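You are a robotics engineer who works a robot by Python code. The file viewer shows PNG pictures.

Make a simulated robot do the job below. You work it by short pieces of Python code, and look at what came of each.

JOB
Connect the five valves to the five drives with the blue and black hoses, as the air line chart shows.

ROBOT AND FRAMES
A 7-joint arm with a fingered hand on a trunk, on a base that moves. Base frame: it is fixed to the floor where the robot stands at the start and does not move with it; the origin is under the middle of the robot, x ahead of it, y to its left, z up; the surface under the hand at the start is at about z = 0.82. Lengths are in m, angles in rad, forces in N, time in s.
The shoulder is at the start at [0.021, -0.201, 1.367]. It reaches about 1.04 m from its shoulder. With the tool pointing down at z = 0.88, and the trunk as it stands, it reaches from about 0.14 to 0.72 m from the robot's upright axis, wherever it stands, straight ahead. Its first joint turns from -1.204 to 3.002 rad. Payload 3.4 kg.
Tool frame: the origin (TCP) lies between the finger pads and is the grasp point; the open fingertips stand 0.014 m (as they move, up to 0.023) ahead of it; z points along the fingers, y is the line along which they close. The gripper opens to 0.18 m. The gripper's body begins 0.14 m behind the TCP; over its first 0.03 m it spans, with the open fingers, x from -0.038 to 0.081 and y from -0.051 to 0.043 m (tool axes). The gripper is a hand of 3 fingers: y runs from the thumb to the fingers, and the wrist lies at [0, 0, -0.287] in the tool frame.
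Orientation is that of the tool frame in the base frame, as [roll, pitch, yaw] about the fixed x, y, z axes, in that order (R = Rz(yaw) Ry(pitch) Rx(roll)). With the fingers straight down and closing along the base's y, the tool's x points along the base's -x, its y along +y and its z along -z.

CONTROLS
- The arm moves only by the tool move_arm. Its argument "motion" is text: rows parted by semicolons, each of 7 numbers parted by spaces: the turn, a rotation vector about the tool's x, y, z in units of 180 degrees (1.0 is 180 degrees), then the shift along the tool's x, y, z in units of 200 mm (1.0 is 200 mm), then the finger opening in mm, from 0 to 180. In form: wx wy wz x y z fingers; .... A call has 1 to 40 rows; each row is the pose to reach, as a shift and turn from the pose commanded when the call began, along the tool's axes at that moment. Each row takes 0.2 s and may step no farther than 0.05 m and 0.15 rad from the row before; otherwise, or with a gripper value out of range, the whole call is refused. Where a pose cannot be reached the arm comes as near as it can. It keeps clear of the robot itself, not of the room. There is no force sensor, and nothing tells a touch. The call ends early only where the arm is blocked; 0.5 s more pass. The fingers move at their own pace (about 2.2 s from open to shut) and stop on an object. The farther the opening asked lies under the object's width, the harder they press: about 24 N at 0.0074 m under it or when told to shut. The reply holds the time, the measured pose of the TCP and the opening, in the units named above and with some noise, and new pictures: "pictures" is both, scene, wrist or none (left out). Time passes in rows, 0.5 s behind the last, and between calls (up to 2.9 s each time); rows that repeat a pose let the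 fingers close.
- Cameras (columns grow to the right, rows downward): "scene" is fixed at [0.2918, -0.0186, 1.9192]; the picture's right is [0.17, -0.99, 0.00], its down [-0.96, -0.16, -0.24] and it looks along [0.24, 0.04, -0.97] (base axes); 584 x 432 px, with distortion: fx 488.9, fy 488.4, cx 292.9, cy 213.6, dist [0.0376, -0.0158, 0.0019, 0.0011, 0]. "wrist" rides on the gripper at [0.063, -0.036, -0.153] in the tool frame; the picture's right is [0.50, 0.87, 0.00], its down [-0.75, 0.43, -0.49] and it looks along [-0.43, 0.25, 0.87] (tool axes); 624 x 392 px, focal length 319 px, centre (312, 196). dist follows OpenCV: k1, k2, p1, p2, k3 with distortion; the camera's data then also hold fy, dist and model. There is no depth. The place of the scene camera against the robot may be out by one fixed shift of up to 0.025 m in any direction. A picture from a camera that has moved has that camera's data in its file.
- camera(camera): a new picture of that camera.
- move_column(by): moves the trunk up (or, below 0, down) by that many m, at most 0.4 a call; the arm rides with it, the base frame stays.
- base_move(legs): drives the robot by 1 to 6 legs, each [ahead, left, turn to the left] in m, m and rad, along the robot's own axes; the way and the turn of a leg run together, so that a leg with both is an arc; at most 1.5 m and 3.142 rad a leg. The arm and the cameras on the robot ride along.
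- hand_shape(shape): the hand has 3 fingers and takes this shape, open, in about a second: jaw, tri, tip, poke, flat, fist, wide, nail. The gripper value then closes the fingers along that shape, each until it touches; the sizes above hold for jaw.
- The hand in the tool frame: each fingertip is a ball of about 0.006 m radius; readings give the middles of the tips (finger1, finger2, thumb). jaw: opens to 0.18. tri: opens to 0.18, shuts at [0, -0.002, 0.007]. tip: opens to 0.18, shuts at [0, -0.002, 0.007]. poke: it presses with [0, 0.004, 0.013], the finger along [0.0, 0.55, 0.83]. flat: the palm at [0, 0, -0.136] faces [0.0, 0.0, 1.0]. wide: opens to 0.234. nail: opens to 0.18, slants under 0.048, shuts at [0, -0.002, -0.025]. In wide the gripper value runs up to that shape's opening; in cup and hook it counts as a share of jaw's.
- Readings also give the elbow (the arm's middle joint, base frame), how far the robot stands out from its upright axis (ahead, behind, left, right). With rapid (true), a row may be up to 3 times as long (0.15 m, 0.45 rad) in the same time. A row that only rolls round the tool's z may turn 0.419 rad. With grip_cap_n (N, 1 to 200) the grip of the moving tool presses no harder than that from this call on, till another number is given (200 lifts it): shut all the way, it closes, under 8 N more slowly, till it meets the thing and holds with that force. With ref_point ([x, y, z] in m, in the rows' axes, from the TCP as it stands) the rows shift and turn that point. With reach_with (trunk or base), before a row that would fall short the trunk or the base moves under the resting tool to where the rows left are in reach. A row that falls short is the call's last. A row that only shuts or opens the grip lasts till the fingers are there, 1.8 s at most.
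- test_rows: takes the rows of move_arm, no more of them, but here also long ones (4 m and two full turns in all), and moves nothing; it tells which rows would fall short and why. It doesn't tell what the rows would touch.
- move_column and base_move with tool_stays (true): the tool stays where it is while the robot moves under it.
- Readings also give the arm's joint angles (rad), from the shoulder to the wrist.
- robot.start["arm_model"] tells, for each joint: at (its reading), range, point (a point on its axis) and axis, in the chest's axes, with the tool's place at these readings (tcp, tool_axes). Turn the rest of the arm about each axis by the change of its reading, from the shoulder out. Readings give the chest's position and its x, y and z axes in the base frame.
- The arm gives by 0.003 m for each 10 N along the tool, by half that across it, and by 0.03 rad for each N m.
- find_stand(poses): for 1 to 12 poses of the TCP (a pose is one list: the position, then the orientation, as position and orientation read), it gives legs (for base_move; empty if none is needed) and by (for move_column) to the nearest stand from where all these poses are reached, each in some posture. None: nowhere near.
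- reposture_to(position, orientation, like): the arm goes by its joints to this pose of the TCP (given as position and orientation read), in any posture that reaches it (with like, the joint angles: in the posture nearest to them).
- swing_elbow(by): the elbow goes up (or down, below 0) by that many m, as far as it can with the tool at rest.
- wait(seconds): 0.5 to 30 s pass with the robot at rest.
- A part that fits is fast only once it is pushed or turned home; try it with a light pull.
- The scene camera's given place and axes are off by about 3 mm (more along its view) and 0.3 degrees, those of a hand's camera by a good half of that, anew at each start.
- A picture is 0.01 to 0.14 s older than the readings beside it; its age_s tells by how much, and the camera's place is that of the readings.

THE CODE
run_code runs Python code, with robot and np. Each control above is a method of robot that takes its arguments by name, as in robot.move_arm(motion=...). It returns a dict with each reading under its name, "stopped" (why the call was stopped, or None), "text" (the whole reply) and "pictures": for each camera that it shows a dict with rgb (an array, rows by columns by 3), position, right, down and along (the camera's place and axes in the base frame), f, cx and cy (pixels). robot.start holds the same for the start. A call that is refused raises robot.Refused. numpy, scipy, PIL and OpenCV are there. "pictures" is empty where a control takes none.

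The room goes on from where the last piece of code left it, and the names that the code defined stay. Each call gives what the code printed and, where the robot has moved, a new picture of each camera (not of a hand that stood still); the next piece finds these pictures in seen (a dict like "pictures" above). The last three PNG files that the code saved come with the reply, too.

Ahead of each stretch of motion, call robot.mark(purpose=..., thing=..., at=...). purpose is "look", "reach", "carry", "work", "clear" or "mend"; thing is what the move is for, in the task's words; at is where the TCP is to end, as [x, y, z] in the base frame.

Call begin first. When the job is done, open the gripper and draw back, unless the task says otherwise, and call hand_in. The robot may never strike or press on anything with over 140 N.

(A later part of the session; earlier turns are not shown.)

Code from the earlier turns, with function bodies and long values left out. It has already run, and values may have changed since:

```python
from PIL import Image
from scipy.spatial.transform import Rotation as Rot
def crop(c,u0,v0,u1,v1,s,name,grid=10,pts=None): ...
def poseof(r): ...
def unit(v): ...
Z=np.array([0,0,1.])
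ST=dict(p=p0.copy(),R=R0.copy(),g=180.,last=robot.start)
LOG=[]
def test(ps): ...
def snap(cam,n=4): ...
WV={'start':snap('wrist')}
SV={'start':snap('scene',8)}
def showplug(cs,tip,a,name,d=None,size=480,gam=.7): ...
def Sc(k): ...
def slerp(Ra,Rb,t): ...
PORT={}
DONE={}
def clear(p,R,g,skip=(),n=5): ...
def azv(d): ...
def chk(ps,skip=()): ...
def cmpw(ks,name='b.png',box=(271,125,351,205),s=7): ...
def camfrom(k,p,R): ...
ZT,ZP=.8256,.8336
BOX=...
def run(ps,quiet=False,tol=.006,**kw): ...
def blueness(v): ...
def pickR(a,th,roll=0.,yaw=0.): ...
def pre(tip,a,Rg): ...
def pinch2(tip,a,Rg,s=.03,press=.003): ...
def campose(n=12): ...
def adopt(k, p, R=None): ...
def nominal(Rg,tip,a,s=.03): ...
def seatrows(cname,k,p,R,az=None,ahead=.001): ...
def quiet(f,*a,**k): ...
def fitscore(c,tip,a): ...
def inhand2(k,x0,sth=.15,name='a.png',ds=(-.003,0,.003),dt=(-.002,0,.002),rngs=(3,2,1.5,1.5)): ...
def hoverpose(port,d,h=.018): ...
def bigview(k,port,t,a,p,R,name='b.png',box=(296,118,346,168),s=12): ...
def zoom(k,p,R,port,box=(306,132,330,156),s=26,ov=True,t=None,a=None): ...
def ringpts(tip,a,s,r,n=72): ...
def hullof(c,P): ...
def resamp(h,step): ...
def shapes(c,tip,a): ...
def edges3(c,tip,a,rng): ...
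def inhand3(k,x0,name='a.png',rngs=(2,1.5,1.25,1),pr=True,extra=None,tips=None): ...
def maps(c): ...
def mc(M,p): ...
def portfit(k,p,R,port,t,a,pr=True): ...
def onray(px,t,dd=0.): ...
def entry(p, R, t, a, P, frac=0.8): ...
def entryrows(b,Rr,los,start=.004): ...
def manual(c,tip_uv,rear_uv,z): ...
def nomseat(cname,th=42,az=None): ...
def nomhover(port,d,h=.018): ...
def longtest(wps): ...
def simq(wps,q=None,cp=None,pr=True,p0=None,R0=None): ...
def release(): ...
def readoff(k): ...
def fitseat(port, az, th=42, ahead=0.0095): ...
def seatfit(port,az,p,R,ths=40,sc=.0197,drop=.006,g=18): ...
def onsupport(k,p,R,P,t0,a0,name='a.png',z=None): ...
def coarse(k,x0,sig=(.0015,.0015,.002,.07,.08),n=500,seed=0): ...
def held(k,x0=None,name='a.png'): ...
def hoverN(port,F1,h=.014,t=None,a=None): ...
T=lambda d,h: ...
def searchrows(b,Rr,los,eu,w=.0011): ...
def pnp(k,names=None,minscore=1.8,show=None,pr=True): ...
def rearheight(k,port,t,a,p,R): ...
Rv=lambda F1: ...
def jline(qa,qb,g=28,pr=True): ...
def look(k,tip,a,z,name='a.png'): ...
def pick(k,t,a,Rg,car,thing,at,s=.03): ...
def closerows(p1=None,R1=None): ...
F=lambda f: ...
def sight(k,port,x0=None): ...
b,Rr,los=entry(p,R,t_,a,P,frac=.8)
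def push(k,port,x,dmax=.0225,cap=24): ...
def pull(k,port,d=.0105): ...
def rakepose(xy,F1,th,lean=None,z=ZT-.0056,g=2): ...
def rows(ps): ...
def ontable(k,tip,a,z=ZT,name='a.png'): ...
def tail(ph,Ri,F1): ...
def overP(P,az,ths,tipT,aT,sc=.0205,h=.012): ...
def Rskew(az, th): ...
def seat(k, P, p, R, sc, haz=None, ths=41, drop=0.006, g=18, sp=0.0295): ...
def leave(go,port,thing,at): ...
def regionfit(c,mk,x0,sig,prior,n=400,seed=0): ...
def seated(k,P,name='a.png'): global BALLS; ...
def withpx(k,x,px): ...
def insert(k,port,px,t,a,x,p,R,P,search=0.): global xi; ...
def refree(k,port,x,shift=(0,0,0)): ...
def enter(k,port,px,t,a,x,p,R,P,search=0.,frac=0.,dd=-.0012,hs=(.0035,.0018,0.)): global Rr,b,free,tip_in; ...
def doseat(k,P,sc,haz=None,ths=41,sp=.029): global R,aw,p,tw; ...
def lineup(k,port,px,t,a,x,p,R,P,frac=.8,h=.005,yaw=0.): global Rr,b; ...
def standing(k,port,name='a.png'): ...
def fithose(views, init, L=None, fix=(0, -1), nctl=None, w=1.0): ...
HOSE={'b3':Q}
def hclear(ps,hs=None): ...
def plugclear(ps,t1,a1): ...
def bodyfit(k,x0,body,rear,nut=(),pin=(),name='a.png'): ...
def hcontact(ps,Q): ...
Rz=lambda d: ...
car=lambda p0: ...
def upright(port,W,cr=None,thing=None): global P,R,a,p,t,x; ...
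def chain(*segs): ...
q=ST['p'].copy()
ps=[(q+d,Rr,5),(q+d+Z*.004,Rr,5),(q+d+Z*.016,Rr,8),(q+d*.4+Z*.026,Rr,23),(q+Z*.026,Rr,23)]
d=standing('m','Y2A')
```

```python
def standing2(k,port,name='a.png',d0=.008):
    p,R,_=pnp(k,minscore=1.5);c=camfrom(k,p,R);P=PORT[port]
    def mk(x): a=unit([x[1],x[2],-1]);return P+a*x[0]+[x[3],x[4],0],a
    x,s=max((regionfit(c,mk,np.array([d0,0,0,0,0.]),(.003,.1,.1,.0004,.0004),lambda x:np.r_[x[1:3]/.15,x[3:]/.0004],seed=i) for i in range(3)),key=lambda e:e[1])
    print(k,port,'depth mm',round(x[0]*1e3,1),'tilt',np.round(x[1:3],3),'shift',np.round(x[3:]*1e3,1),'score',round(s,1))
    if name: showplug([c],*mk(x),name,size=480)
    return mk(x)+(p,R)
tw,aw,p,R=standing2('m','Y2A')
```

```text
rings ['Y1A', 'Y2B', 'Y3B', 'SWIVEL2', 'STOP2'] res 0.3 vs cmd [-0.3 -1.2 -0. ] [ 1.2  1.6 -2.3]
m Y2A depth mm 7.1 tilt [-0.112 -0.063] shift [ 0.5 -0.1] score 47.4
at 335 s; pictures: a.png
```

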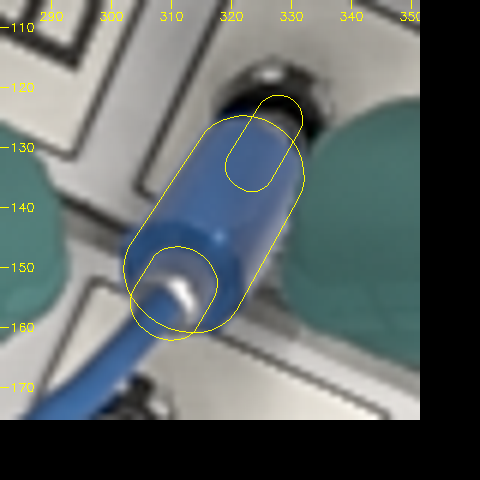

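```python
def twist(r=None):
    tp=np.array((r or ST['last'])['fingertips']);c=tp.mean(0);az=np.degrees(np.arctan2(tp[:,1]-c[1],tp[:,0]-c[0]))
    return np.round((az-[30,150,-90]+180)%360-180,0)
P=PORT['Y2A'];tz=R[:,2];dR=Rot.from_rotvec(np.cross(tz,-Z)*.65).as_matrix();Rn=dR@R;Rr=dR@ST['R'];free=p-ST['p']
cT=np.array([.0003,0,.0062]);g0=P+[.0003,.0002,.0195]-Rn@cT-free
ps=[(ST['p']*.4+g0*.6,slerp(ST['R'],Rr,.6),23),(g0+Z*.002,Rr,23),(g0,Rr,22),(g0,Rr,11),(g0,Rr,0)];print(test(ps)[:30],chk(ps))
r=run(ps,grip_cap_n=15);WV['m2']=snap('wrist',4);print(twist());t,a,x,im=held('m2',np.r_[0,0,.0065,0,.07]);p,R,_=pnp('m2',minscore=1.5);print(np.round((p+R@t-P)*1e3,1),R@a)
```

```text
every row is in reach
fingerti (11.9, 'fY2A', 'F1.0.0', 3)
t 337.3 pos [0.5933 0.0493 0.9042] err mm [-0.1  0.2  0. ] rot [ 2.5  1.6 -2.1] w 0.0108 q [ 1.54  1.64 -1.88  1.66 -1.58  1.15  0.91] 
tips [[9.1, 5.6, 6.4], [-9.9, 4.7, 6.8], [-0.4, -8.9, 6.2]] chest z 1.3231
[-2.  6.  0.]
m2 n [11, 33, 20, 11] res [0.07, 0.05, -0.04, 0.12] rms 0.59 tip [ 3.7  1.2 34.3] a [ 0.138 -0.002  0.99 ] th 6.8 ball [10.2, 10.3, 10.2] s [26.9, 29.1, 28.4]
score 29.3 tip px [315.8 144.3]
rings ['Y1A', 'Y2B', 'Y3B', 'STOP2'] res 0.2 vs cmd [ 0.1 -1.  -0.3] [ 2.6  1.5 -3.4]
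[ 0.2 -0.7 -9.1] [ 0.026  -0.0621 -0.9977]
at 337 s; pictures: scene, wrist, a.png
```

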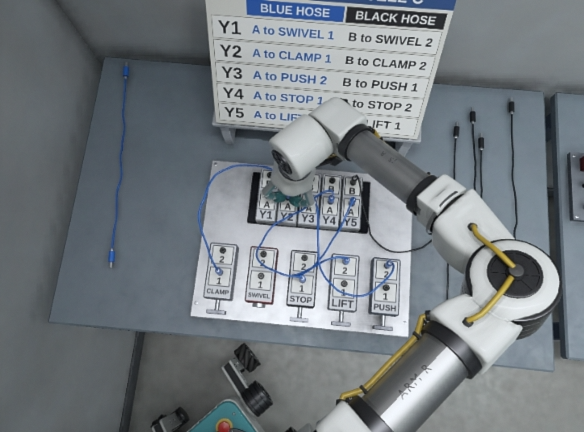

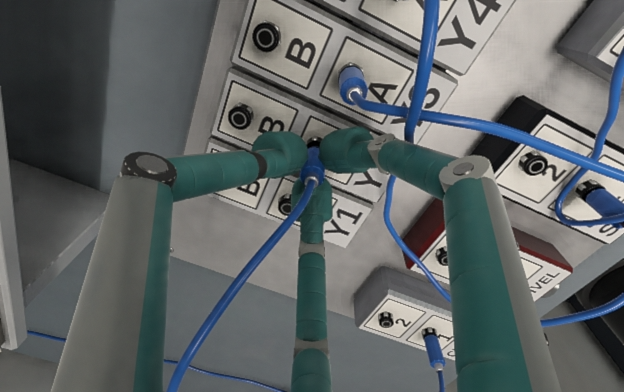

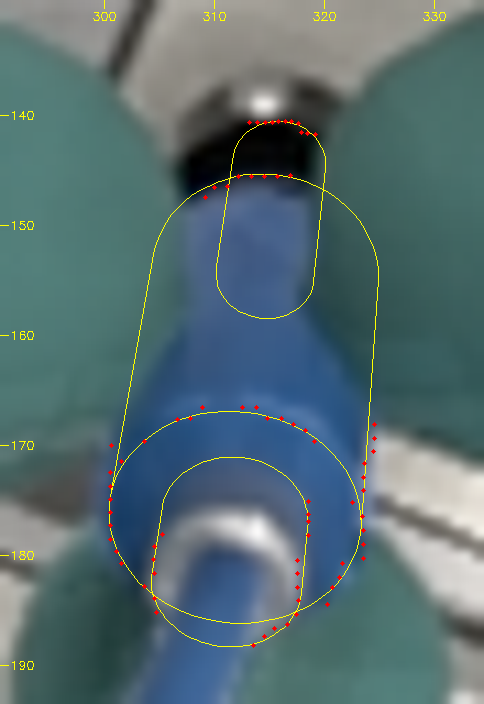

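```python
free=p-ST['p'];g0=ST['p'].copy()
robot.mark(purpose='work',thing='push the blue plug into Y2A',at=(g0-Z*.005).tolist())
r=run([(g0-Z*d,Rr,0) for d in(.004,.008,.012)],tol=.02);WV['m3']=snap('wrist',4);print(twist());p3,R3,_=pnp('m3',minscore=1.5);t2,a2,x2,im=held('m3',x-[0,0,.001,0,0],name=None)
print('give',np.round((p3-ST['p']-free)*1e3,1),'tip-port',np.round((p3+R3@t2-P)*1e3,1));rearheight('m3','Y2A',t2,a2,p3,R3);cmpw(['m2','m3','i5d'],box=(294,124,334,190),s=8)
```

```text
t 338.2 pos [0.5948 0.0485 0.8993] err mm [ 1.4 -0.6  7.1] rot [ 5.3 -3.5 -5.5] w 0.0123 q [ 1.53  1.63 -1.88  1.65 -1.58  1.13  0.91] 
tips [[8.4, 5.5, 6.0], [-8.7, 5.8, 6.8], [-0.5, -7.9, 6.1]] chest z 1.3237
[-3.  1. -1.]
rings ['Y1A', 'Y2B', 'Y3B', 'STOP2'] res 0.1 vs cmd [-0.4 -0.5  6.9] [ 4.9 -3.  -4.6]
m3 n [8, 22, 10, 6] res [0.0, -0.15, -0.23, -0.08] rms 0.8 tip [ 7.8  2.5 31.2] a [0.308 0.024 0.951] th 16.3 ball [9.0, 9.1, 9.8] s [23.7, 28.2, 26.7]
score 26.5 tip px [321.1 141.5]
give [-0.5  0.5  7.2] tip-port [ -1.7  -4.4 -11.2]
m3 rear disc px [310.3 181.5] depth of pin mm 4.8 miss 0.1
at 338 s; pictures: scene, wrist, b.png
```

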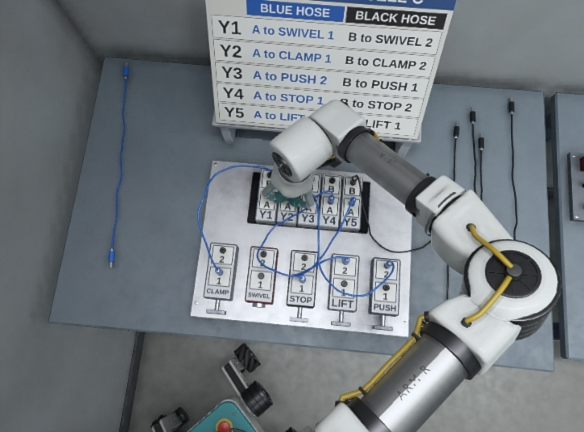

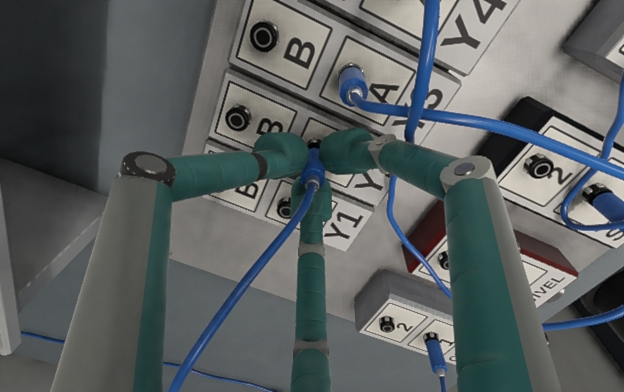

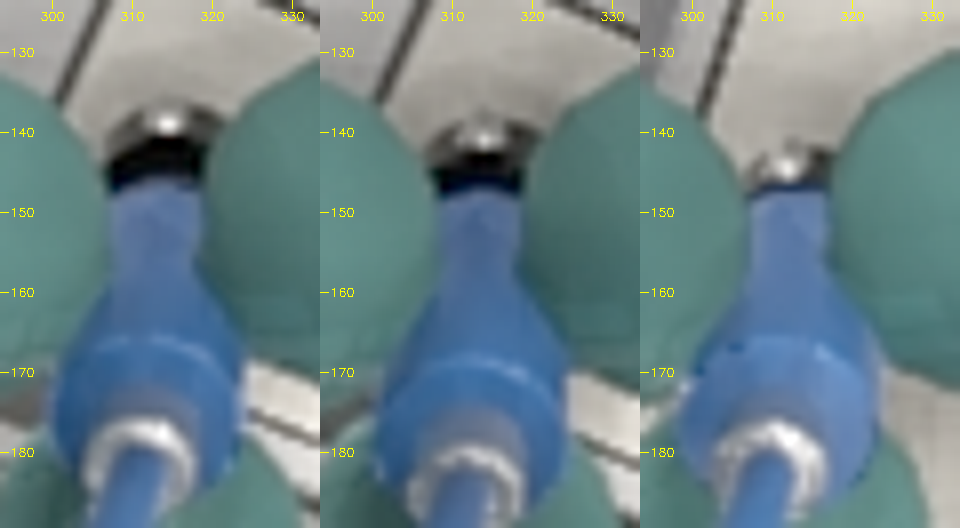

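```python
r=run([(g0-Z*d,Rr,0) for d in(.014,.0165)],tol=.02,grip_cap_n=19);WV['m4']=snap('wrist',4);print(twist());p3,R3,_=pnp('m4',minscore=1.5)
print('give',np.round((p3-ST['p']-free)*1e3,1));cmpw(['m3','m4','i5d'],box=(294,124,334,190),s=8)
```

```text
t 339.0 pos [0.5947 0.0496 0.8932] err mm [1.3 0.5 5.5] rot [ 6.4 -1.5 -2.3] w 0.0125 q [ 1.52  1.62 -1.89  1.64 -1.57  1.12  0.91] 
tips [[8.4, 5.5, 6.0], [-8.6, 3.3, 5.7], [0.0, -7.4, 4.7]] chest z 1.3236
[ 1. 12.  0.]
rings ['Y1A', 'Y2B', 'Y3B', 'STOP2'] res 0.2 vs cmd [ 0.  -0.6  6.9] [ 5.5 -1.5 -3.6]
give [-0.   0.4  7.2]
at 339 s; pictures: scene, wrist, b.png
```

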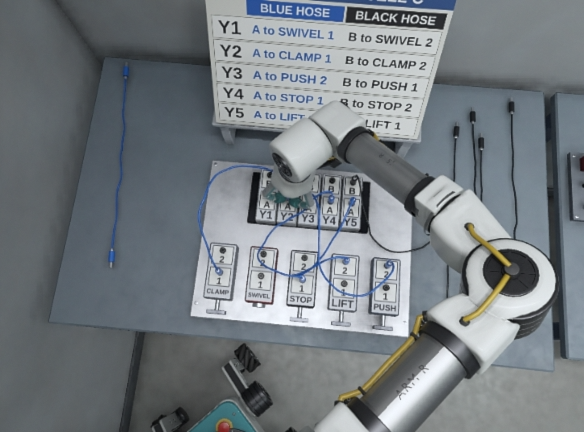

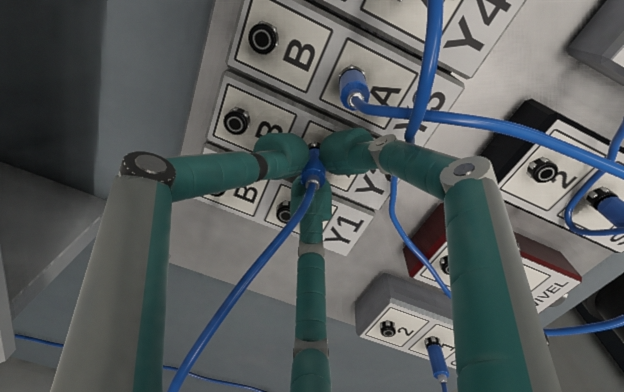

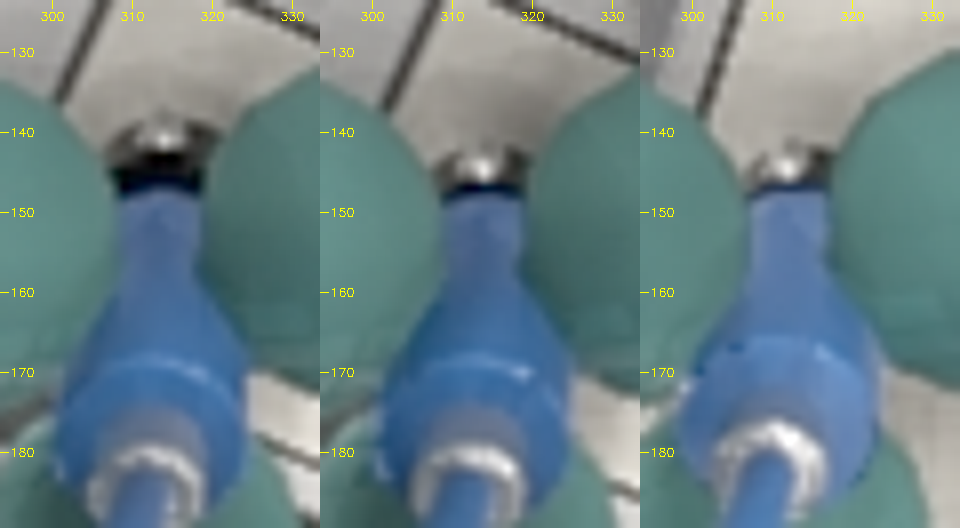

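```python
r=run([(g0-Z*d,Rr,0) for d in(.010,.005)],tol=.02,quiet=True);WV['m5']=snap('wrist',4);p3,R3,_=pnp('m5',minscore=1.5);print('pull give',np.round((p3-ST['p']-free)*1e3,1),twist());cmpw(['m4','m5'],box=(294,124,334,190),s=6)
SV['n']=snap('scene',6);crop(SV['n'],180,140,410,320,5,'a.png');Image.fromarray(WV['m']['rgb']).resize((1248,784),Image.BICUBIC).save('c.png')
```

```text
rings ['Y1A', 'Y2B', 'Y3B', 'STOP2'] res 0.1 vs cmd [ 0.2 -1.  -3.1] [ 1.3  3.3 -3.5]
pull give [ 0.1  0.  -2.9] [ 1. 12.  0.]
at 340 s; pictures: scene, wrist, b.png, a.png, c.png
```

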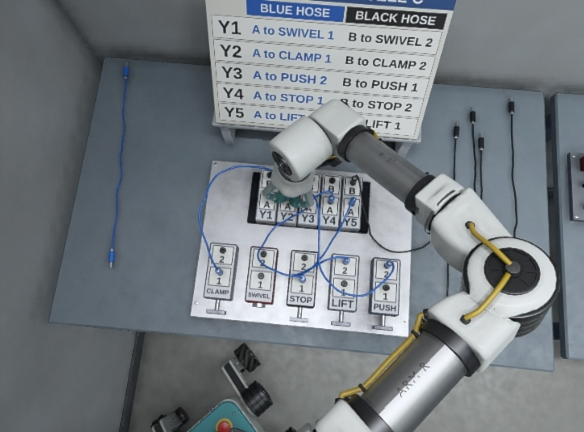

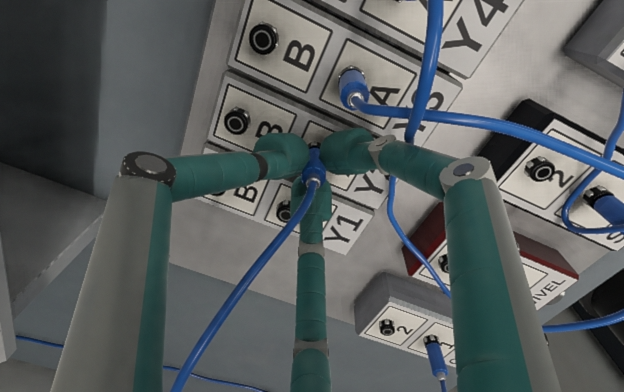

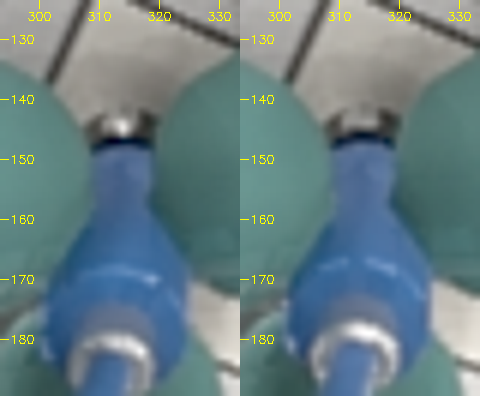

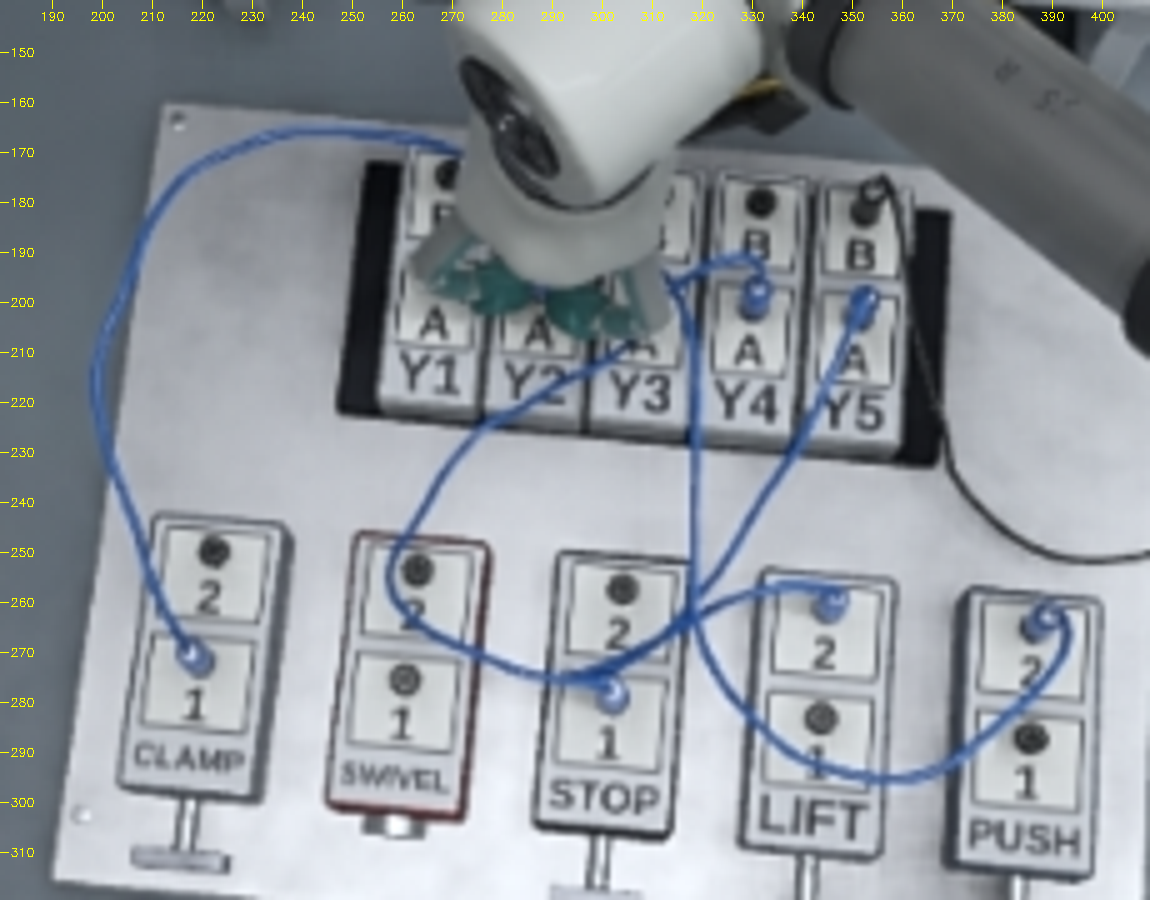

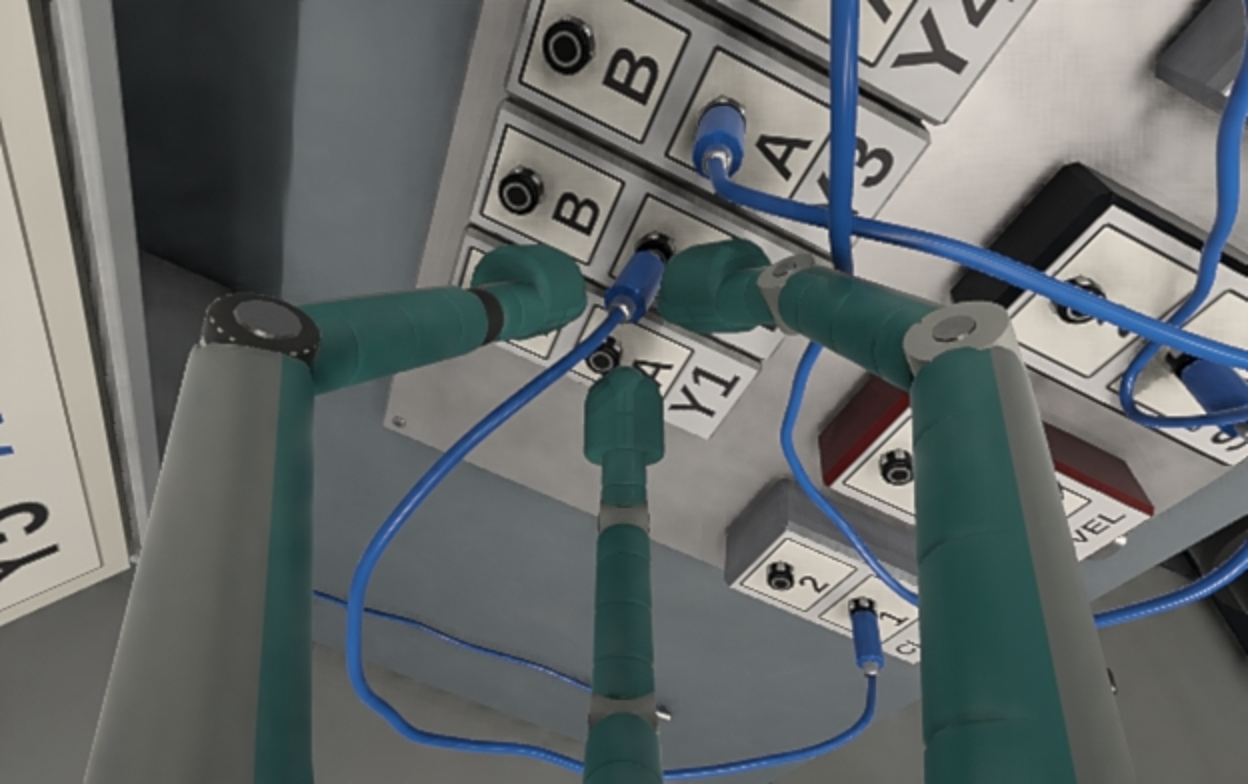

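```python
DONE['Y2A']='blue'
def hoseinit(pa,pb,mid):
    A_,B_=PORT[pa]+Z*.029,PORT[pb]+Z*.029;return [A_,A_+Z*.045]+[np.array(m,float) for m in mid]+[B_+Z*.045,B_]
p_,R_,_=pnp('m',minscore=1.5,pr=False);cw=camfrom('m',p_,R_)
spx=np.array([(217,269),(210,258),(204,242),(199.5,225),(199,212),(203,197),(209,183),(217,173),(232,167),(248,166),(262,167.5),(270,170)],float)
wpx=np.array([(600,335),(530,392),(450,465),(385,540),(355,620),(360,690),(410,738),(500,749),(570,765),(690,772),(790,756),(860,725),(873,690)],float)/2
HOSE['b2']=Q=fithose([(Sc('n'),spx),(cw,wpx)],hoseinit('CLAMP1','Y2A',[(.45,.2,.98),(.51,.21,1),(.57,.19,1),(.62,.14,.99),(.62,.08,.97)]),L=.437);print(np.round(Q[::20],3))
t,a=np.array([0.3853,0.4121,0.8256]),unit(np.array([-0.9827,-0.1854,0]))
p0,R0=ST['p'].copy(),ST['R'].copy()
for th in(44,47,50):
    Rg=pickR(a,th,0,-5);pp=pre(t,a,Rg);W=[(p0+Z*.13,R0,25),(np.array([.53,.20,1.05]),pickR(azv(215),72),26),(pp+[.03,-.02,.07],Rg,26),(pp,Rg,26),pinch2(t,a,Rg)[-1]];print(th,longtest(W));q,w=simq(W,pr=False);print(np.round(q,2),w)
for az in(221,229,237):
    pS,RS=nomseat('SWIVELFL',41,az);q,w=simq(W+[(np.array([.5,.25,1.]),slerp(Rg,RS,.7),11),(pS,RS,11)],pr=False);print(az,np.round(q,2),w,clear(pS-Z*.007,RS,21,n=3))
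```

```text
len 0.417 cost 16.0
[[0.409 0.165 0.899]
 [0.419 0.171 0.926]
 [0.443 0.188 0.942]
 [0.475 0.204 0.952]
 [0.507 0.212 0.961]
 [0.541 0.211 0.968]
 [0.573 0.2   0.977]
 [0.595 0.177 0.989]
 [0.613 0.148 0.992]
 [0.625 0.118 0.98 ]
 [0.621 0.09  0.959]
 [0.607 0.066 0.934]]
44 every row is in reach /5
[ 1.16  0.28 -1.97  0.13 -0.69  1.8   1.57] 0.0977649919316749
47 every row is in reach /5
[ 1.2   0.41 -1.89  0.41 -0.79  1.66  1.69] 0.21954473265925478
50 every row is in reach /5
[ 1.22  0.47 -1.86  0.56 -0.86  1.58  1.76] 0.21954473265925478
221 [ 1.43  0.9  -2.19  1.   -1.09  1.77  1.18] 0.030120698109189936 [(-4.6, 'CLAMP', 'F2.0.5'), (-4.4, 'valves', 'T.1.2'), (4.0, 'SWIVEL', 'T.0.0')]
229 [ 1.46  0.86 -2.21  1.05 -1.16  1.76  1.12] 0.02052928107134555 [(-4.6, 'CLAMP', 'F2.0.5'), (-3.7, 'valves', 'T.1.2'), (-0.6, 'fCLAMP2', 'F2.1.0')]
237 [ 1.48  0.84 -2.23  1.1  -1.23  1.76  1.08] 0.016942862595592523 [(-4.6, 'fCLAMP2', 'F2.1.2'), (-4.5, 'CLAMP', 'F2.0.5'), (1.9, 'valves', 'T.1.0')]
at 340 s; pictures: scene, wrist
```

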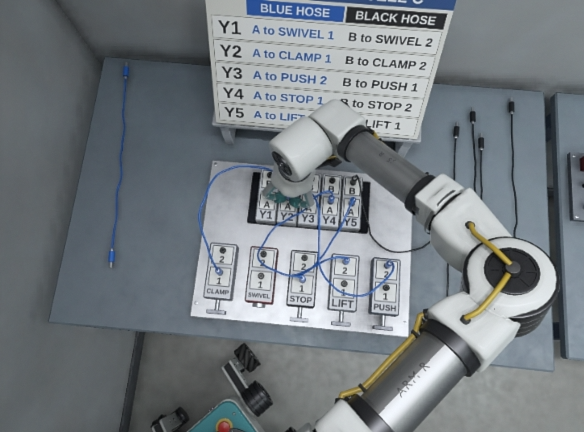

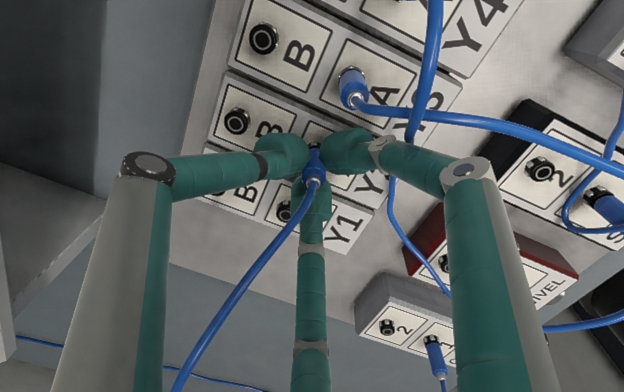

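```python
def release(g=26):
    p0,R0=ST['p'],ST['R'];return [(p0-Z*.002,R0,16),(p0-Z*.001,R0,g),(p0+Z*.012,R0,g)]
tB,aB=t,a;Rg=pickR(a,47,0,-5);pp=pre(t,a,Rg)
W=[(p0+Z*.125,R0,26),(np.array([.53,.21,1.04]),pickR(azv(215),72),26),(pp+[.03,-.02,.07],Rg,26),(pp,Rg,26)]
go=chain(release(24),(W,dict(vmax=.04,wmax=.14)));s=test(go);print(s[:30],len(go),chk(go[4:]),hclear(go[7:]));print([np.round(g[0],3).tolist() for g in go[:9]])
if s.startswith('every'):
    robot.mark(purpose='clear',thing='blue plug in Y2A',at=go[6][0].tolist());run(go[:7],tol=.02);WV['l']=snap('wrist');d=standing('l','Y2A')
```

```text
every row is in reach
fingerti 20 (19.6, 'table', 'T.0.3', 15) [('b3', np.float64(19.0), 0, 'F1.0.0', [0.551, 0.081, 1.0]), ('b2', np.float64(39.6), 4, 'T.0.0', [0.534, 0.211, 0.967])]
[[0.593, 0.049, 0.897], [0.593, 0.049, 0.898], [0.593, 0.049, 0.911], [0.593, 0.049, 0.93], [0.593, 0.049, 0.969], [0.593, 0.05, 1.006], [0.585, 0.069, 1.026], [0.571, 0.105, 1.03], [0.557, 0.141, 1.033]]
t 342.1 pos [0.5866 0.0687 1.0247] err mm [ 1.2 -0.6 -1.4] rot [ 4.3 -1.3 -3. ] w 0.0262 q [ 1.61  1.63 -1.62  1.71 -1.56  1.52  1.02] 
tips [[16.2, 10.5, 7.6], [-16.1, 8.5, 7.3], [0.0, -19.2, 6.6]] chest z 1.3236
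rings ['Y1B', 'Y2B', 'STOP2'] res 0.2 vs cmd [-0.7 -2.1 -0.8] [ 2.2  0.  -2.5]
l Y2A depth mm 14.5 tilt [-0.     0.009] score 31.9
at 343 s; pictures: scene, wrist, a.png
```

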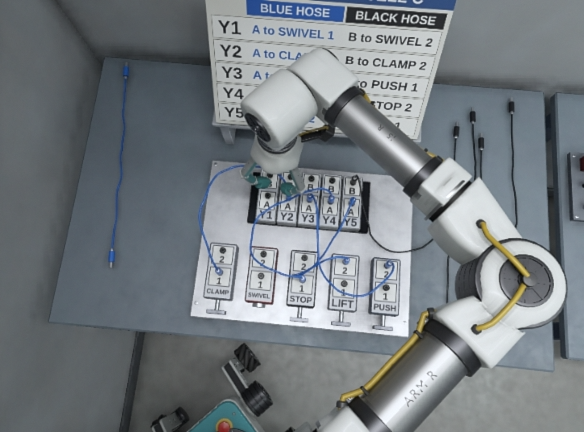

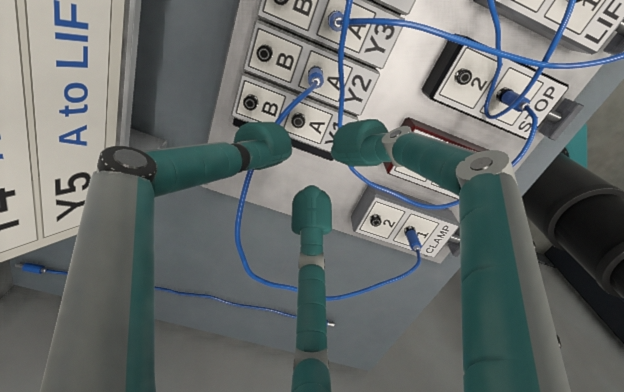

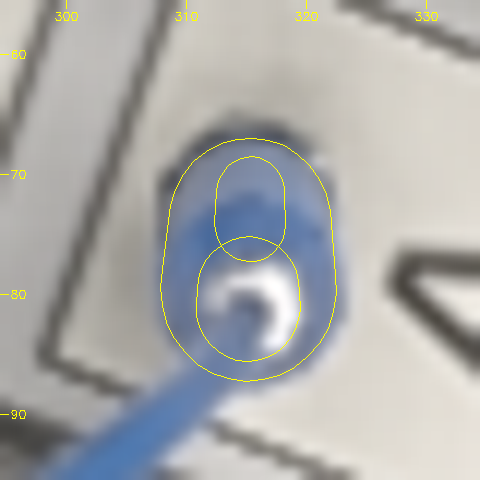

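```python
SV['l']=snap('scene',6)
robot.mark(purpose='reach',thing='near plug of the fifth blue hose',at=pp.tolist());run(go[7:])
WV['b1']=snap('wrist');t,a=look('b1',tB,aB,ZT)
crop(SV['l'],180,140,410,320,5,'b.png');crop(WV['l'],200,0,624,320,3,'c.png',grid=20)
```

```text
t 346.7 pos [0.4234 0.4193 0.8528] err mm [ 1.  -0.  -0.8] rot [ 1.2  1.4 -2.2] w 0.0262 q [ 1.2   0.44 -1.73  0.46 -0.94  1.69  1.74] 
tips [[16.2, 10.5, 7.6], [-16.1, 8.5, 7.3], [0.0, -19.2, 6.6]] chest z 1.3263
edges [[11, 68, 22]] rms 0.49
plug [0.3835 0.414  0.8256] [-0.986  -0.1668  0.    ] moved mm [-1.7  1.5] deg -1.1
at 347 s; pictures: scene, wrist, a.png, b.png, c.png
```

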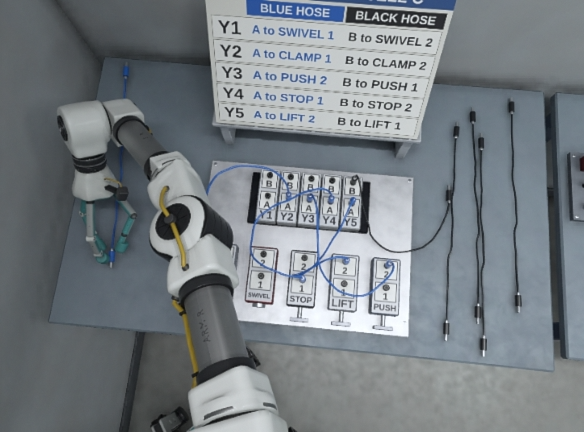

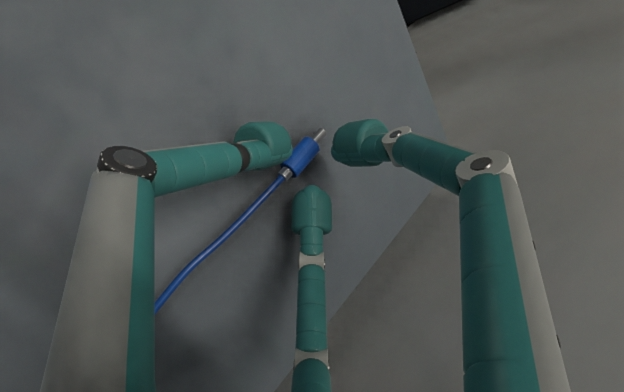

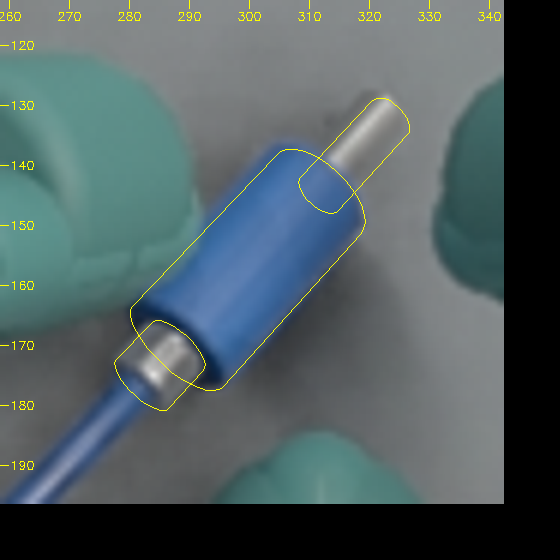

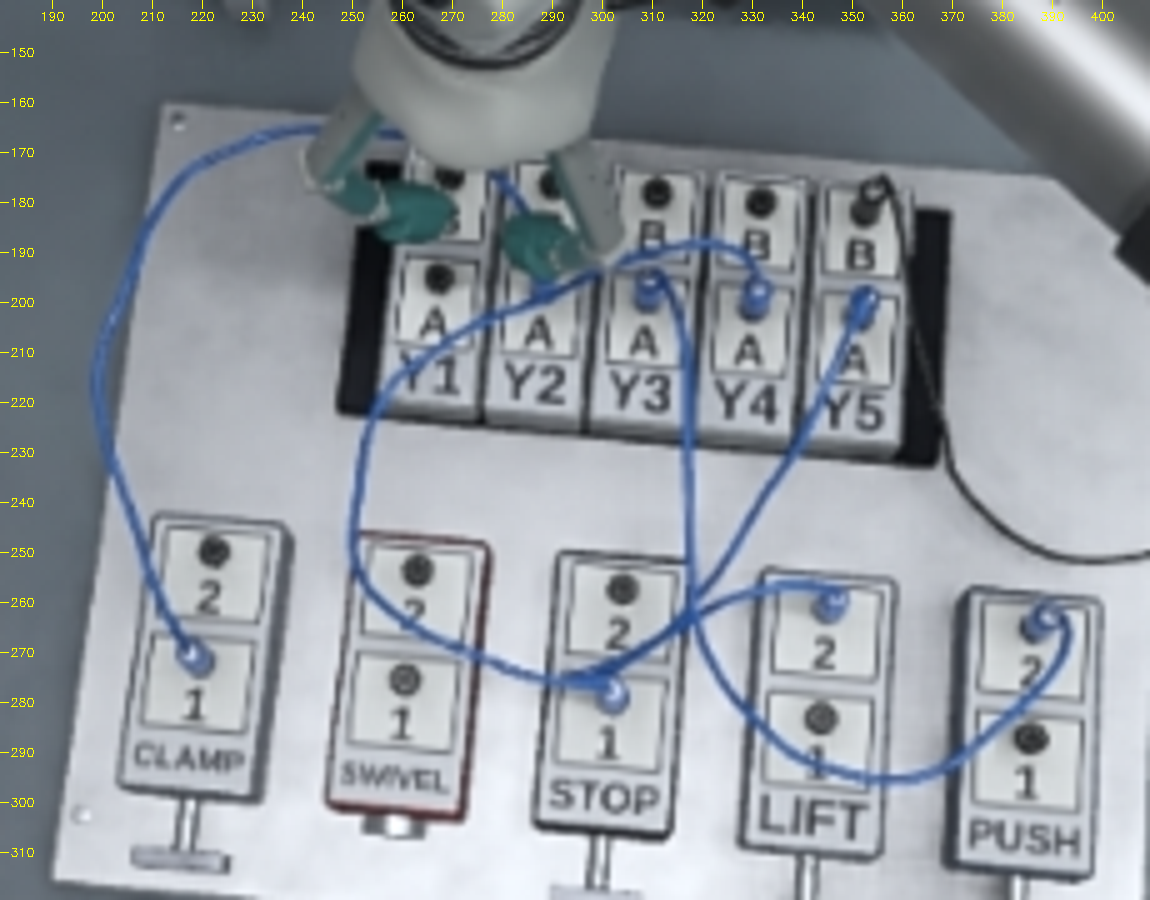

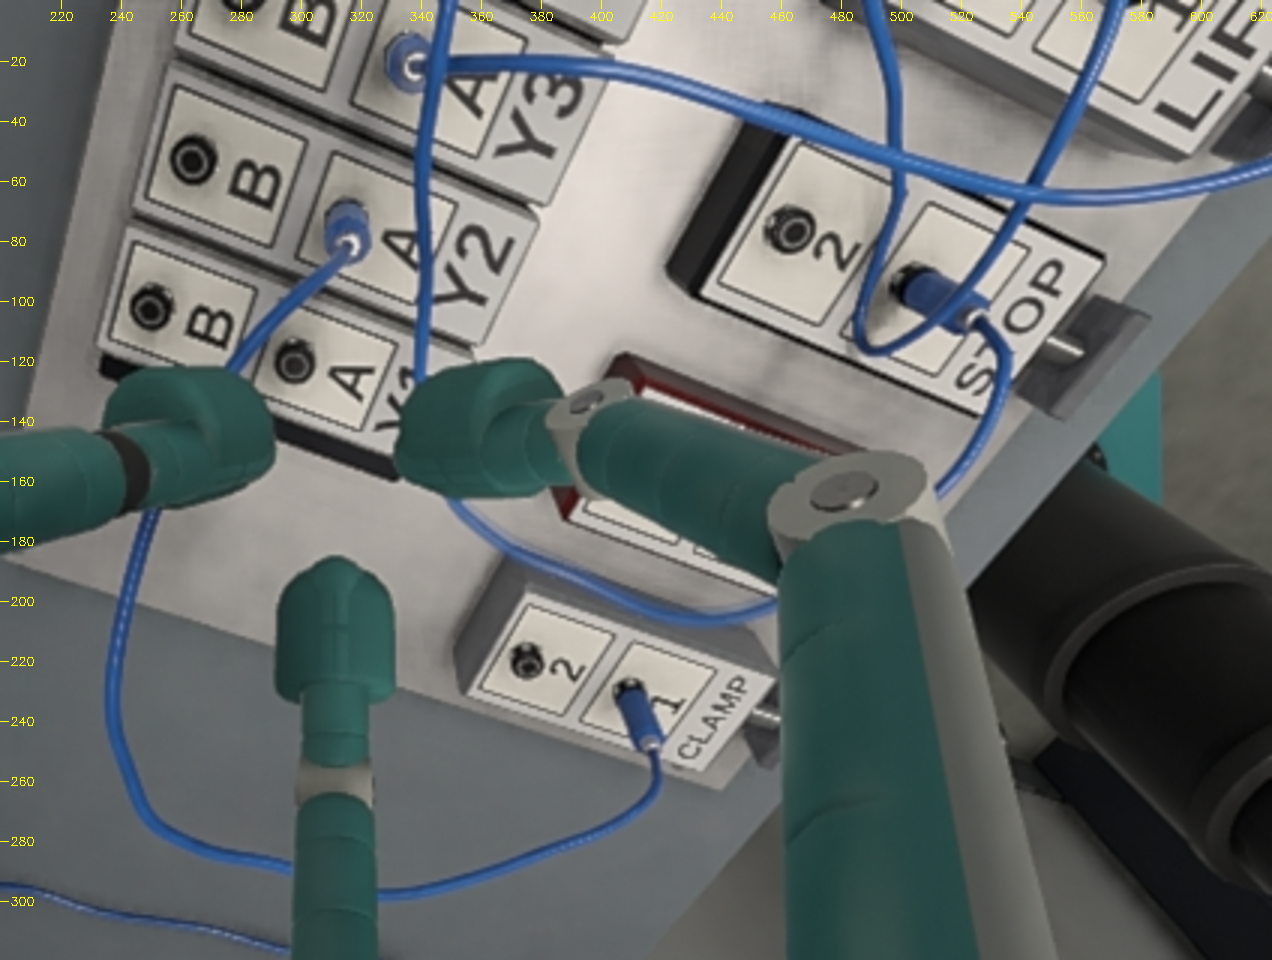

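```python
p_,R_,_=pnp('l',minscore=1.5,pr=False);cw=camfrom('l',p_,R_)
spx=np.array([(217,269),(210,258),(204,242),(199.5,225),(199,212),(203,197),(209,183),(217,173),(232,166.5),(243,165),(258,166),(279,175),(284,181)],float)
wpx=np.array([(310,88),(293,104),(278,122),(249,172),(241,200),(237,230),(241,255),(252,275),(272,285),(295,289),(330,298),(360,292),(390,280),(412,269),(418,257)],float)
HOSE['b2']=Q=fithose([(Sc('l'),spx),(cw,wpx)],hoseinit('CLAMP1','Y2A',[(.45,.2,.95),(.51,.21,.96),(.57,.19,.97),(.62,.14,.97),(.62,.08,.95)]),L=.43,w=.5);print(np.round(Q[::20],3))
spx=np.array([(331,195),(327,190),(320,188),(307,191),(295,196),(280,202),(268,208),(258,216),(253,226),(250.5,244),(252,256),(260,264),(275,271),(290,275.5)],float)
wpx=np.array([(348,3),(343,30),(340,60),(341,95),(340,122),(351,168),(368,183),(395,194),(420,204),(445,205),(457,201),(514,162),(528,143),(534,122),(530,111)],float)
HOSE['b3']=Q=fithose([(Sc('l'),spx),(cw,wpx)],hoseinit('Y4A','STOP1',[(.59,0,.96),(.56,.06,.97),(.51,.1,.97),(.47,.09,.96),(.44,.04,.95)]),L=.43,w=.5);print(np.round(Q[::20],3))
Rg=pickR(a,47,0,-5);pS,RS=fitseat('SWIVEL2',221,41);print(clear(pS-Z*.007,RS,21,n=4))
car=lambda p0:[(p0+[.03,-.04,.07],pickR(azv(195),52),11),(np.array([.49,.25,1.0]),pickR(azv(212),58),11),(np.array([.505,.16,.99]),pickR(azv(219),55),11),(pS+[.025,.028,.04],pickR(azv(221),45),11),(pS+Z*.012,RS,11)]
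pn=pinch2(t,a,Rg);ps=chain(pn,(car(pn[-1][0]),dict(vmax=.035,wmax=.12)));print(test(ps)[:100]);print(chk(ps[9:]));simq([pn[-1]]+car(pn[-1][0]))
for k in('b2','b3'): print(k);hcontact(ps[12:],HOSE[k])
```

```text
len 0.426 cost 8.4
[[0.409 0.165 0.899]
 [0.423 0.173 0.929]
 [0.451 0.192 0.948]
 [0.485 0.208 0.96 ]
 [0.518 0.211 0.968]
 [0.55  0.206 0.977]
 [0.58  0.192 0.989]
 [0.599 0.164 0.996]
 [0.611 0.129 0.997]
 [0.614 0.095 0.988]
 [0.608 0.068 0.969]
 [0.599 0.051 0.941]]
len 0.426 cost 7.8
[[ 0.599 -0.044  0.907]
 [ 0.602 -0.029  0.947]
 [ 0.596 -0.003  0.95 ]
 [ 0.583  0.026  0.939]
 [ 0.567  0.055  0.929]
 [ 0.549  0.084  0.919]
 [ 0.526  0.105  0.91 ]
 [ 0.492  0.109  0.913]
 [ 0.459  0.103  0.922]
 [ 0.435  0.084  0.93 ]
 [ 0.422  0.047  0.935]
 [ 0.418  0.009  0.928]]
[(0.2, 'SWIVEL', 'F2.0.0'), (4.8, 'fSWIVEL2', 'T.0.0'), (7.6, 'valves', 'T.1.2'), (8.1, 'CLAMP', 'F2.1.0')]
every row is in reach
fingertips at the last pose, as now bent (base frame): [[0.456, 0.076, 0.907],
(13.9, 'fSWIVEL2', 'T.0.0', 11)
[ 1.17  0.42 -1.74  0.43 -0.92  1.66  1.72] err 0.0 elbow [0.41 0.17 1.18]
[ 1.33  0.59 -1.8   0.73 -1.    1.69  1.71] err 0.0 elbow [0.45 0.12 1.24]
[ 1.61  0.91 -1.92  1.16 -1.14  1.77  1.55] err 0.0 elbow [0.48 0.01 1.32]
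[ 1.66  1.05 -2.03  1.24 -1.21  1.8   1.36] err 0.0 elbow [ 0.48 -0.04  1.33]
[ 1.52  0.98 -2.11  1.09 -1.17  1.81  1.21] err 0.0 elbow [ 0.48 -0.02  1.3 ]
[ 1.45  1.   -2.13  1.12 -1.15  1.79  1.21] err 0.0 elbow [ 0.48 -0.03  1.28]
b2
0 [0.482 0.272 0.984] 41 T.1.0 [ 0.   -0.91 -0.42]
1 [0.491 0.243 0.997] 26 T.0.2 [ 0.2  -0.67 -0.71]
2 [0.497 0.21  0.996] 15 T.0.0 [ 0.21  0.37 -0.91]
3 [0.502 0.176 0.992] 19 F2.0.5 [ 0.23  0.33 -0.92]
4 [0.503 0.15  0.975] 14 F2.1.2 [ 0.22  0.52 -0.83]
5 [0.498 0.13  0.947] 0 F2.1.8 [ 0.22  0.63 -0.75]
6 [0.489 0.11  0.921] -3 T.2.7 [ 0.95  0.3  -0.04]
7 [0.476 0.094 0.905] -17 body [ 0.42  0.07 -0.9 ]
8 [0.47  0.087 0.898] -21 body [ 0.65  0.28 -0.7 ]
b3
0 [0.482 0.272 0.984] 158 T.0.5 [-0.05 -0.91 -0.42]
1 [0.491 0.243 0.997] 139 T.0.0 [-0.03 -0.86 -0.51]
2 [0.497 0.21  0.996] 112 T.0.0 [-0.08 -0.78 -0.62]
3 [0.502 0.176 0.992] 85 T.0.0 [-0.11 -0.64 -0.76]
4 [0.503 0.15  0.975] 57 T.0.0 [-0.13 -0.51 -0.85]
5 [0.498 0.13  0.947] 22 T.0.0 [-0.13 -0.44 -0.89]
6 [0.489 0.11  0.921] -1 T.0.0 [0.05 1.   0.  ]
7 [0.476 0.094 0.905] -6 T.1.5 [-0.11 -0.33 -0.94]
8 [0.47  0.087 0.898] -9 T.1.7 [0.82 0.35 0.45]
at 347 s; pictures: scene, wrist
```

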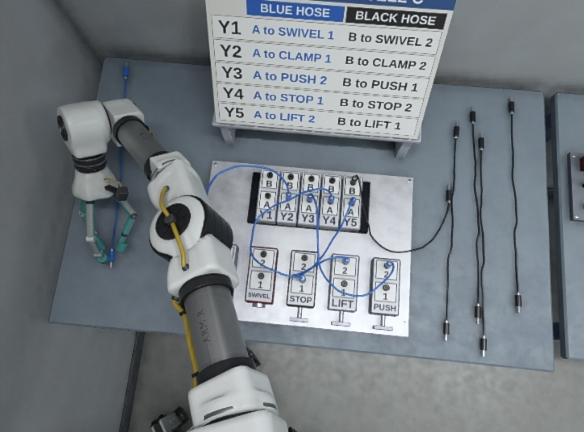

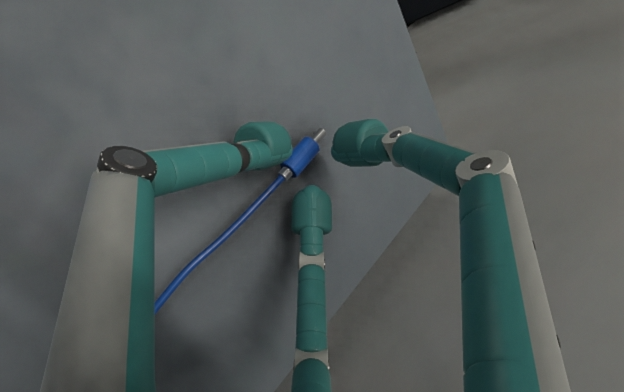

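```python
for az in(300,311,319):
    pS,RS=nomseat('CLAMPNL',41,az);print(az,pS,clear(pS-Z*.007,RS,21,n=4))
pS,RS=nomseat('CLAMPNL',41,308)
car=lambda p0:[(p0+[-.02,-.06,.055],pickR(azv(198),50),11),(np.array([.36,.26,.915]),pickR(azv(245),54),11),(pS+[-.008,.018,.03],pickR(azv(295),46),11),(pS+Z*.012,RS,11)]
ps=chain(pn,(car(pn[-1][0]),dict(vmax=.035,wmax=.13)));print(len(ps),test(ps)[:100]);print(chk(ps[9:]),hclear(ps));simq([pn[-1]]+car(pn[-1][0]))
print(min(clear(*q,skip=[k for k in BOX if k!='wall'])[0] for q in ps))
```

```text
300 [0.3505 0.1911 0.8776] [(1.9, 'CLAMP', 'T.0.0'), (2.1, 'CLAMProd', 'F2.0.0'), (28.2, 'plate', 'T.0.3'), (36.2, 'table', 'T.0.3')]
311 [0.3502 0.1909 0.8776] [(1.0, 'CLAMProd', 'F2.0.0'), (4.0, 'CLAMP', 'T.0.0'), (28.2, 'plate', 'T.0.3'), (36.2, 'table', 'T.0.3')]
319 [0.3501 0.1907 0.8776] [(0.8, 'CLAMProd', 'F2.0.0'), (5.4, 'CLAMP', 'T.0.0'), (28.2, 'plate', 'T.0.3'), (36.2, 'table', 'T.0.3')]
25 every row is in reach
fingertips at the last pose, as now bent (base frame): [[0.361, 0.176, 0.899],
(13.5, 'CLAMP', 'T.0.0', 15) [('b3', np.float64(114.5), 24, 'F1.0.8', [0.441, 0.092, 0.928]), ('b2', np.float64(45.7), 24, 'F1.0.2', [0.409, 0.165, 0.899])]
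[ 1.17  0.42 -1.74  0.43 -0.92  1.66  1.72] err 0.0 elbow [0.41 0.17 1.18]
[ 1.3   0.65 -1.79  0.94 -1.02  1.63  1.79] err 0.0 elbow [0.46 0.1  1.23]
[ 1.5   0.7  -1.98  1.43 -1.3   1.68  1.46] err 0.0 elbow [0.47 0.09 1.29]
[ 1.6   0.49 -2.2   1.75 -1.58  1.72  1.16] err 0.0 elbow [0.45 0.16 1.31]
[ 1.57  0.41 -2.28  1.82 -1.7   1.74  1.13] err 0.0 elbow [0.43 0.19 1.3 ]
(41.1, 'plugCLAMP1', 'F1.0.0')
at 347 s; pictures: scene, wrist
```

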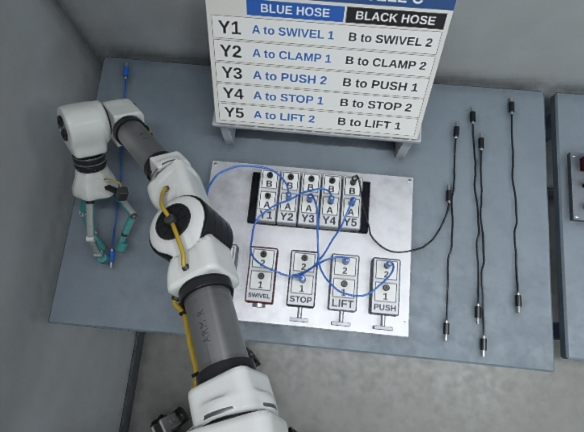

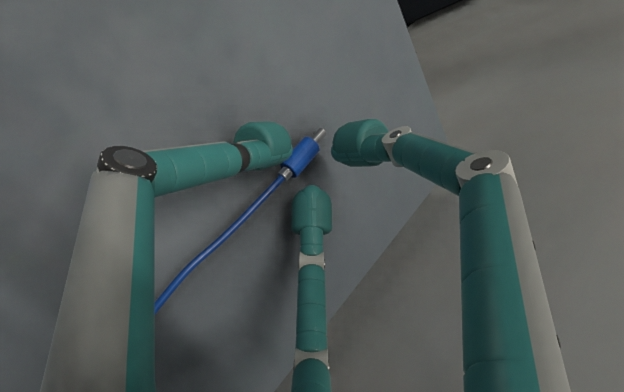

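```python
robot.mark(purpose='reach',thing='near plug of the fifth blue hose',at=pn[-1][0].tolist())
out=pick('b1',t,a,Rg,car,'near plug of the fifth blue hose',pS,s=.030)
if out: tipT,aT,xh,p,R=out;print(np.round(xh,4),np.degrees(xh[3:]))
```

```text
28 every row is in reach (13.5, 'CLAMP', 'T.0.0', 18)
t 348.4 pos [0.4117 0.417  0.8361] err mm [-1.  -2.   2.6] rot [-1.6  5.6 -1. ] w 0.0161 q [ 1.18  0.45 -1.76  0.5  -0.9   1.64  1.76] 
tips [[7.9, 5.1, 5.1], [-9.9, 6.7, 5.7], [0.4, -11.8, 5.5]] chest z 1.3237
score 30.5 edges [[0, 44, 23]] rms 0.5
centre [-4.9 -2.6  6.5] tip [13.   5.3 25.2] a [0.6616 0.2918 0.6907] theta 46.1 ball dist [11.4, 10.6, 10.6] s [17.3, 28.2, 26.9] pinch above axis 0.8
t 353.7 pos [0.3492 0.1914 0.8897] err mm [-1.1  0.5  0.1] rot [ 0.7  2.2 -1.9] w 0.0135 q [ 1.51  0.46 -2.17  1.82 -1.75  1.83  1.13] 
tips [[6.4, 3.8, 6.1], [-10.4, 7.0, 7.1], [0.2, -11.9, 6.1]] chest z 1.3249
score 39.1 edges [[0, 41, 25]] rms 0.61
centre [-5.1 -2.4  7.1] tip [13.2  5.9 25.2] a [0.6765 0.3087 0.6686] theta 47.9 ball dist [9.5, 10.8, 10.9] s [18.0, 27.7, 27.0] pinch above axis 0.4
rings [] res None vs cmd [-1.9  0.1  0. ] [ 1.3  2.4 -2.5]
[-0.0051 -0.0024  0.0071 -0.0711  0.8361] [-4.0749 47.9074]
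at 354 s; pictures: scene, wrist, b.png
```

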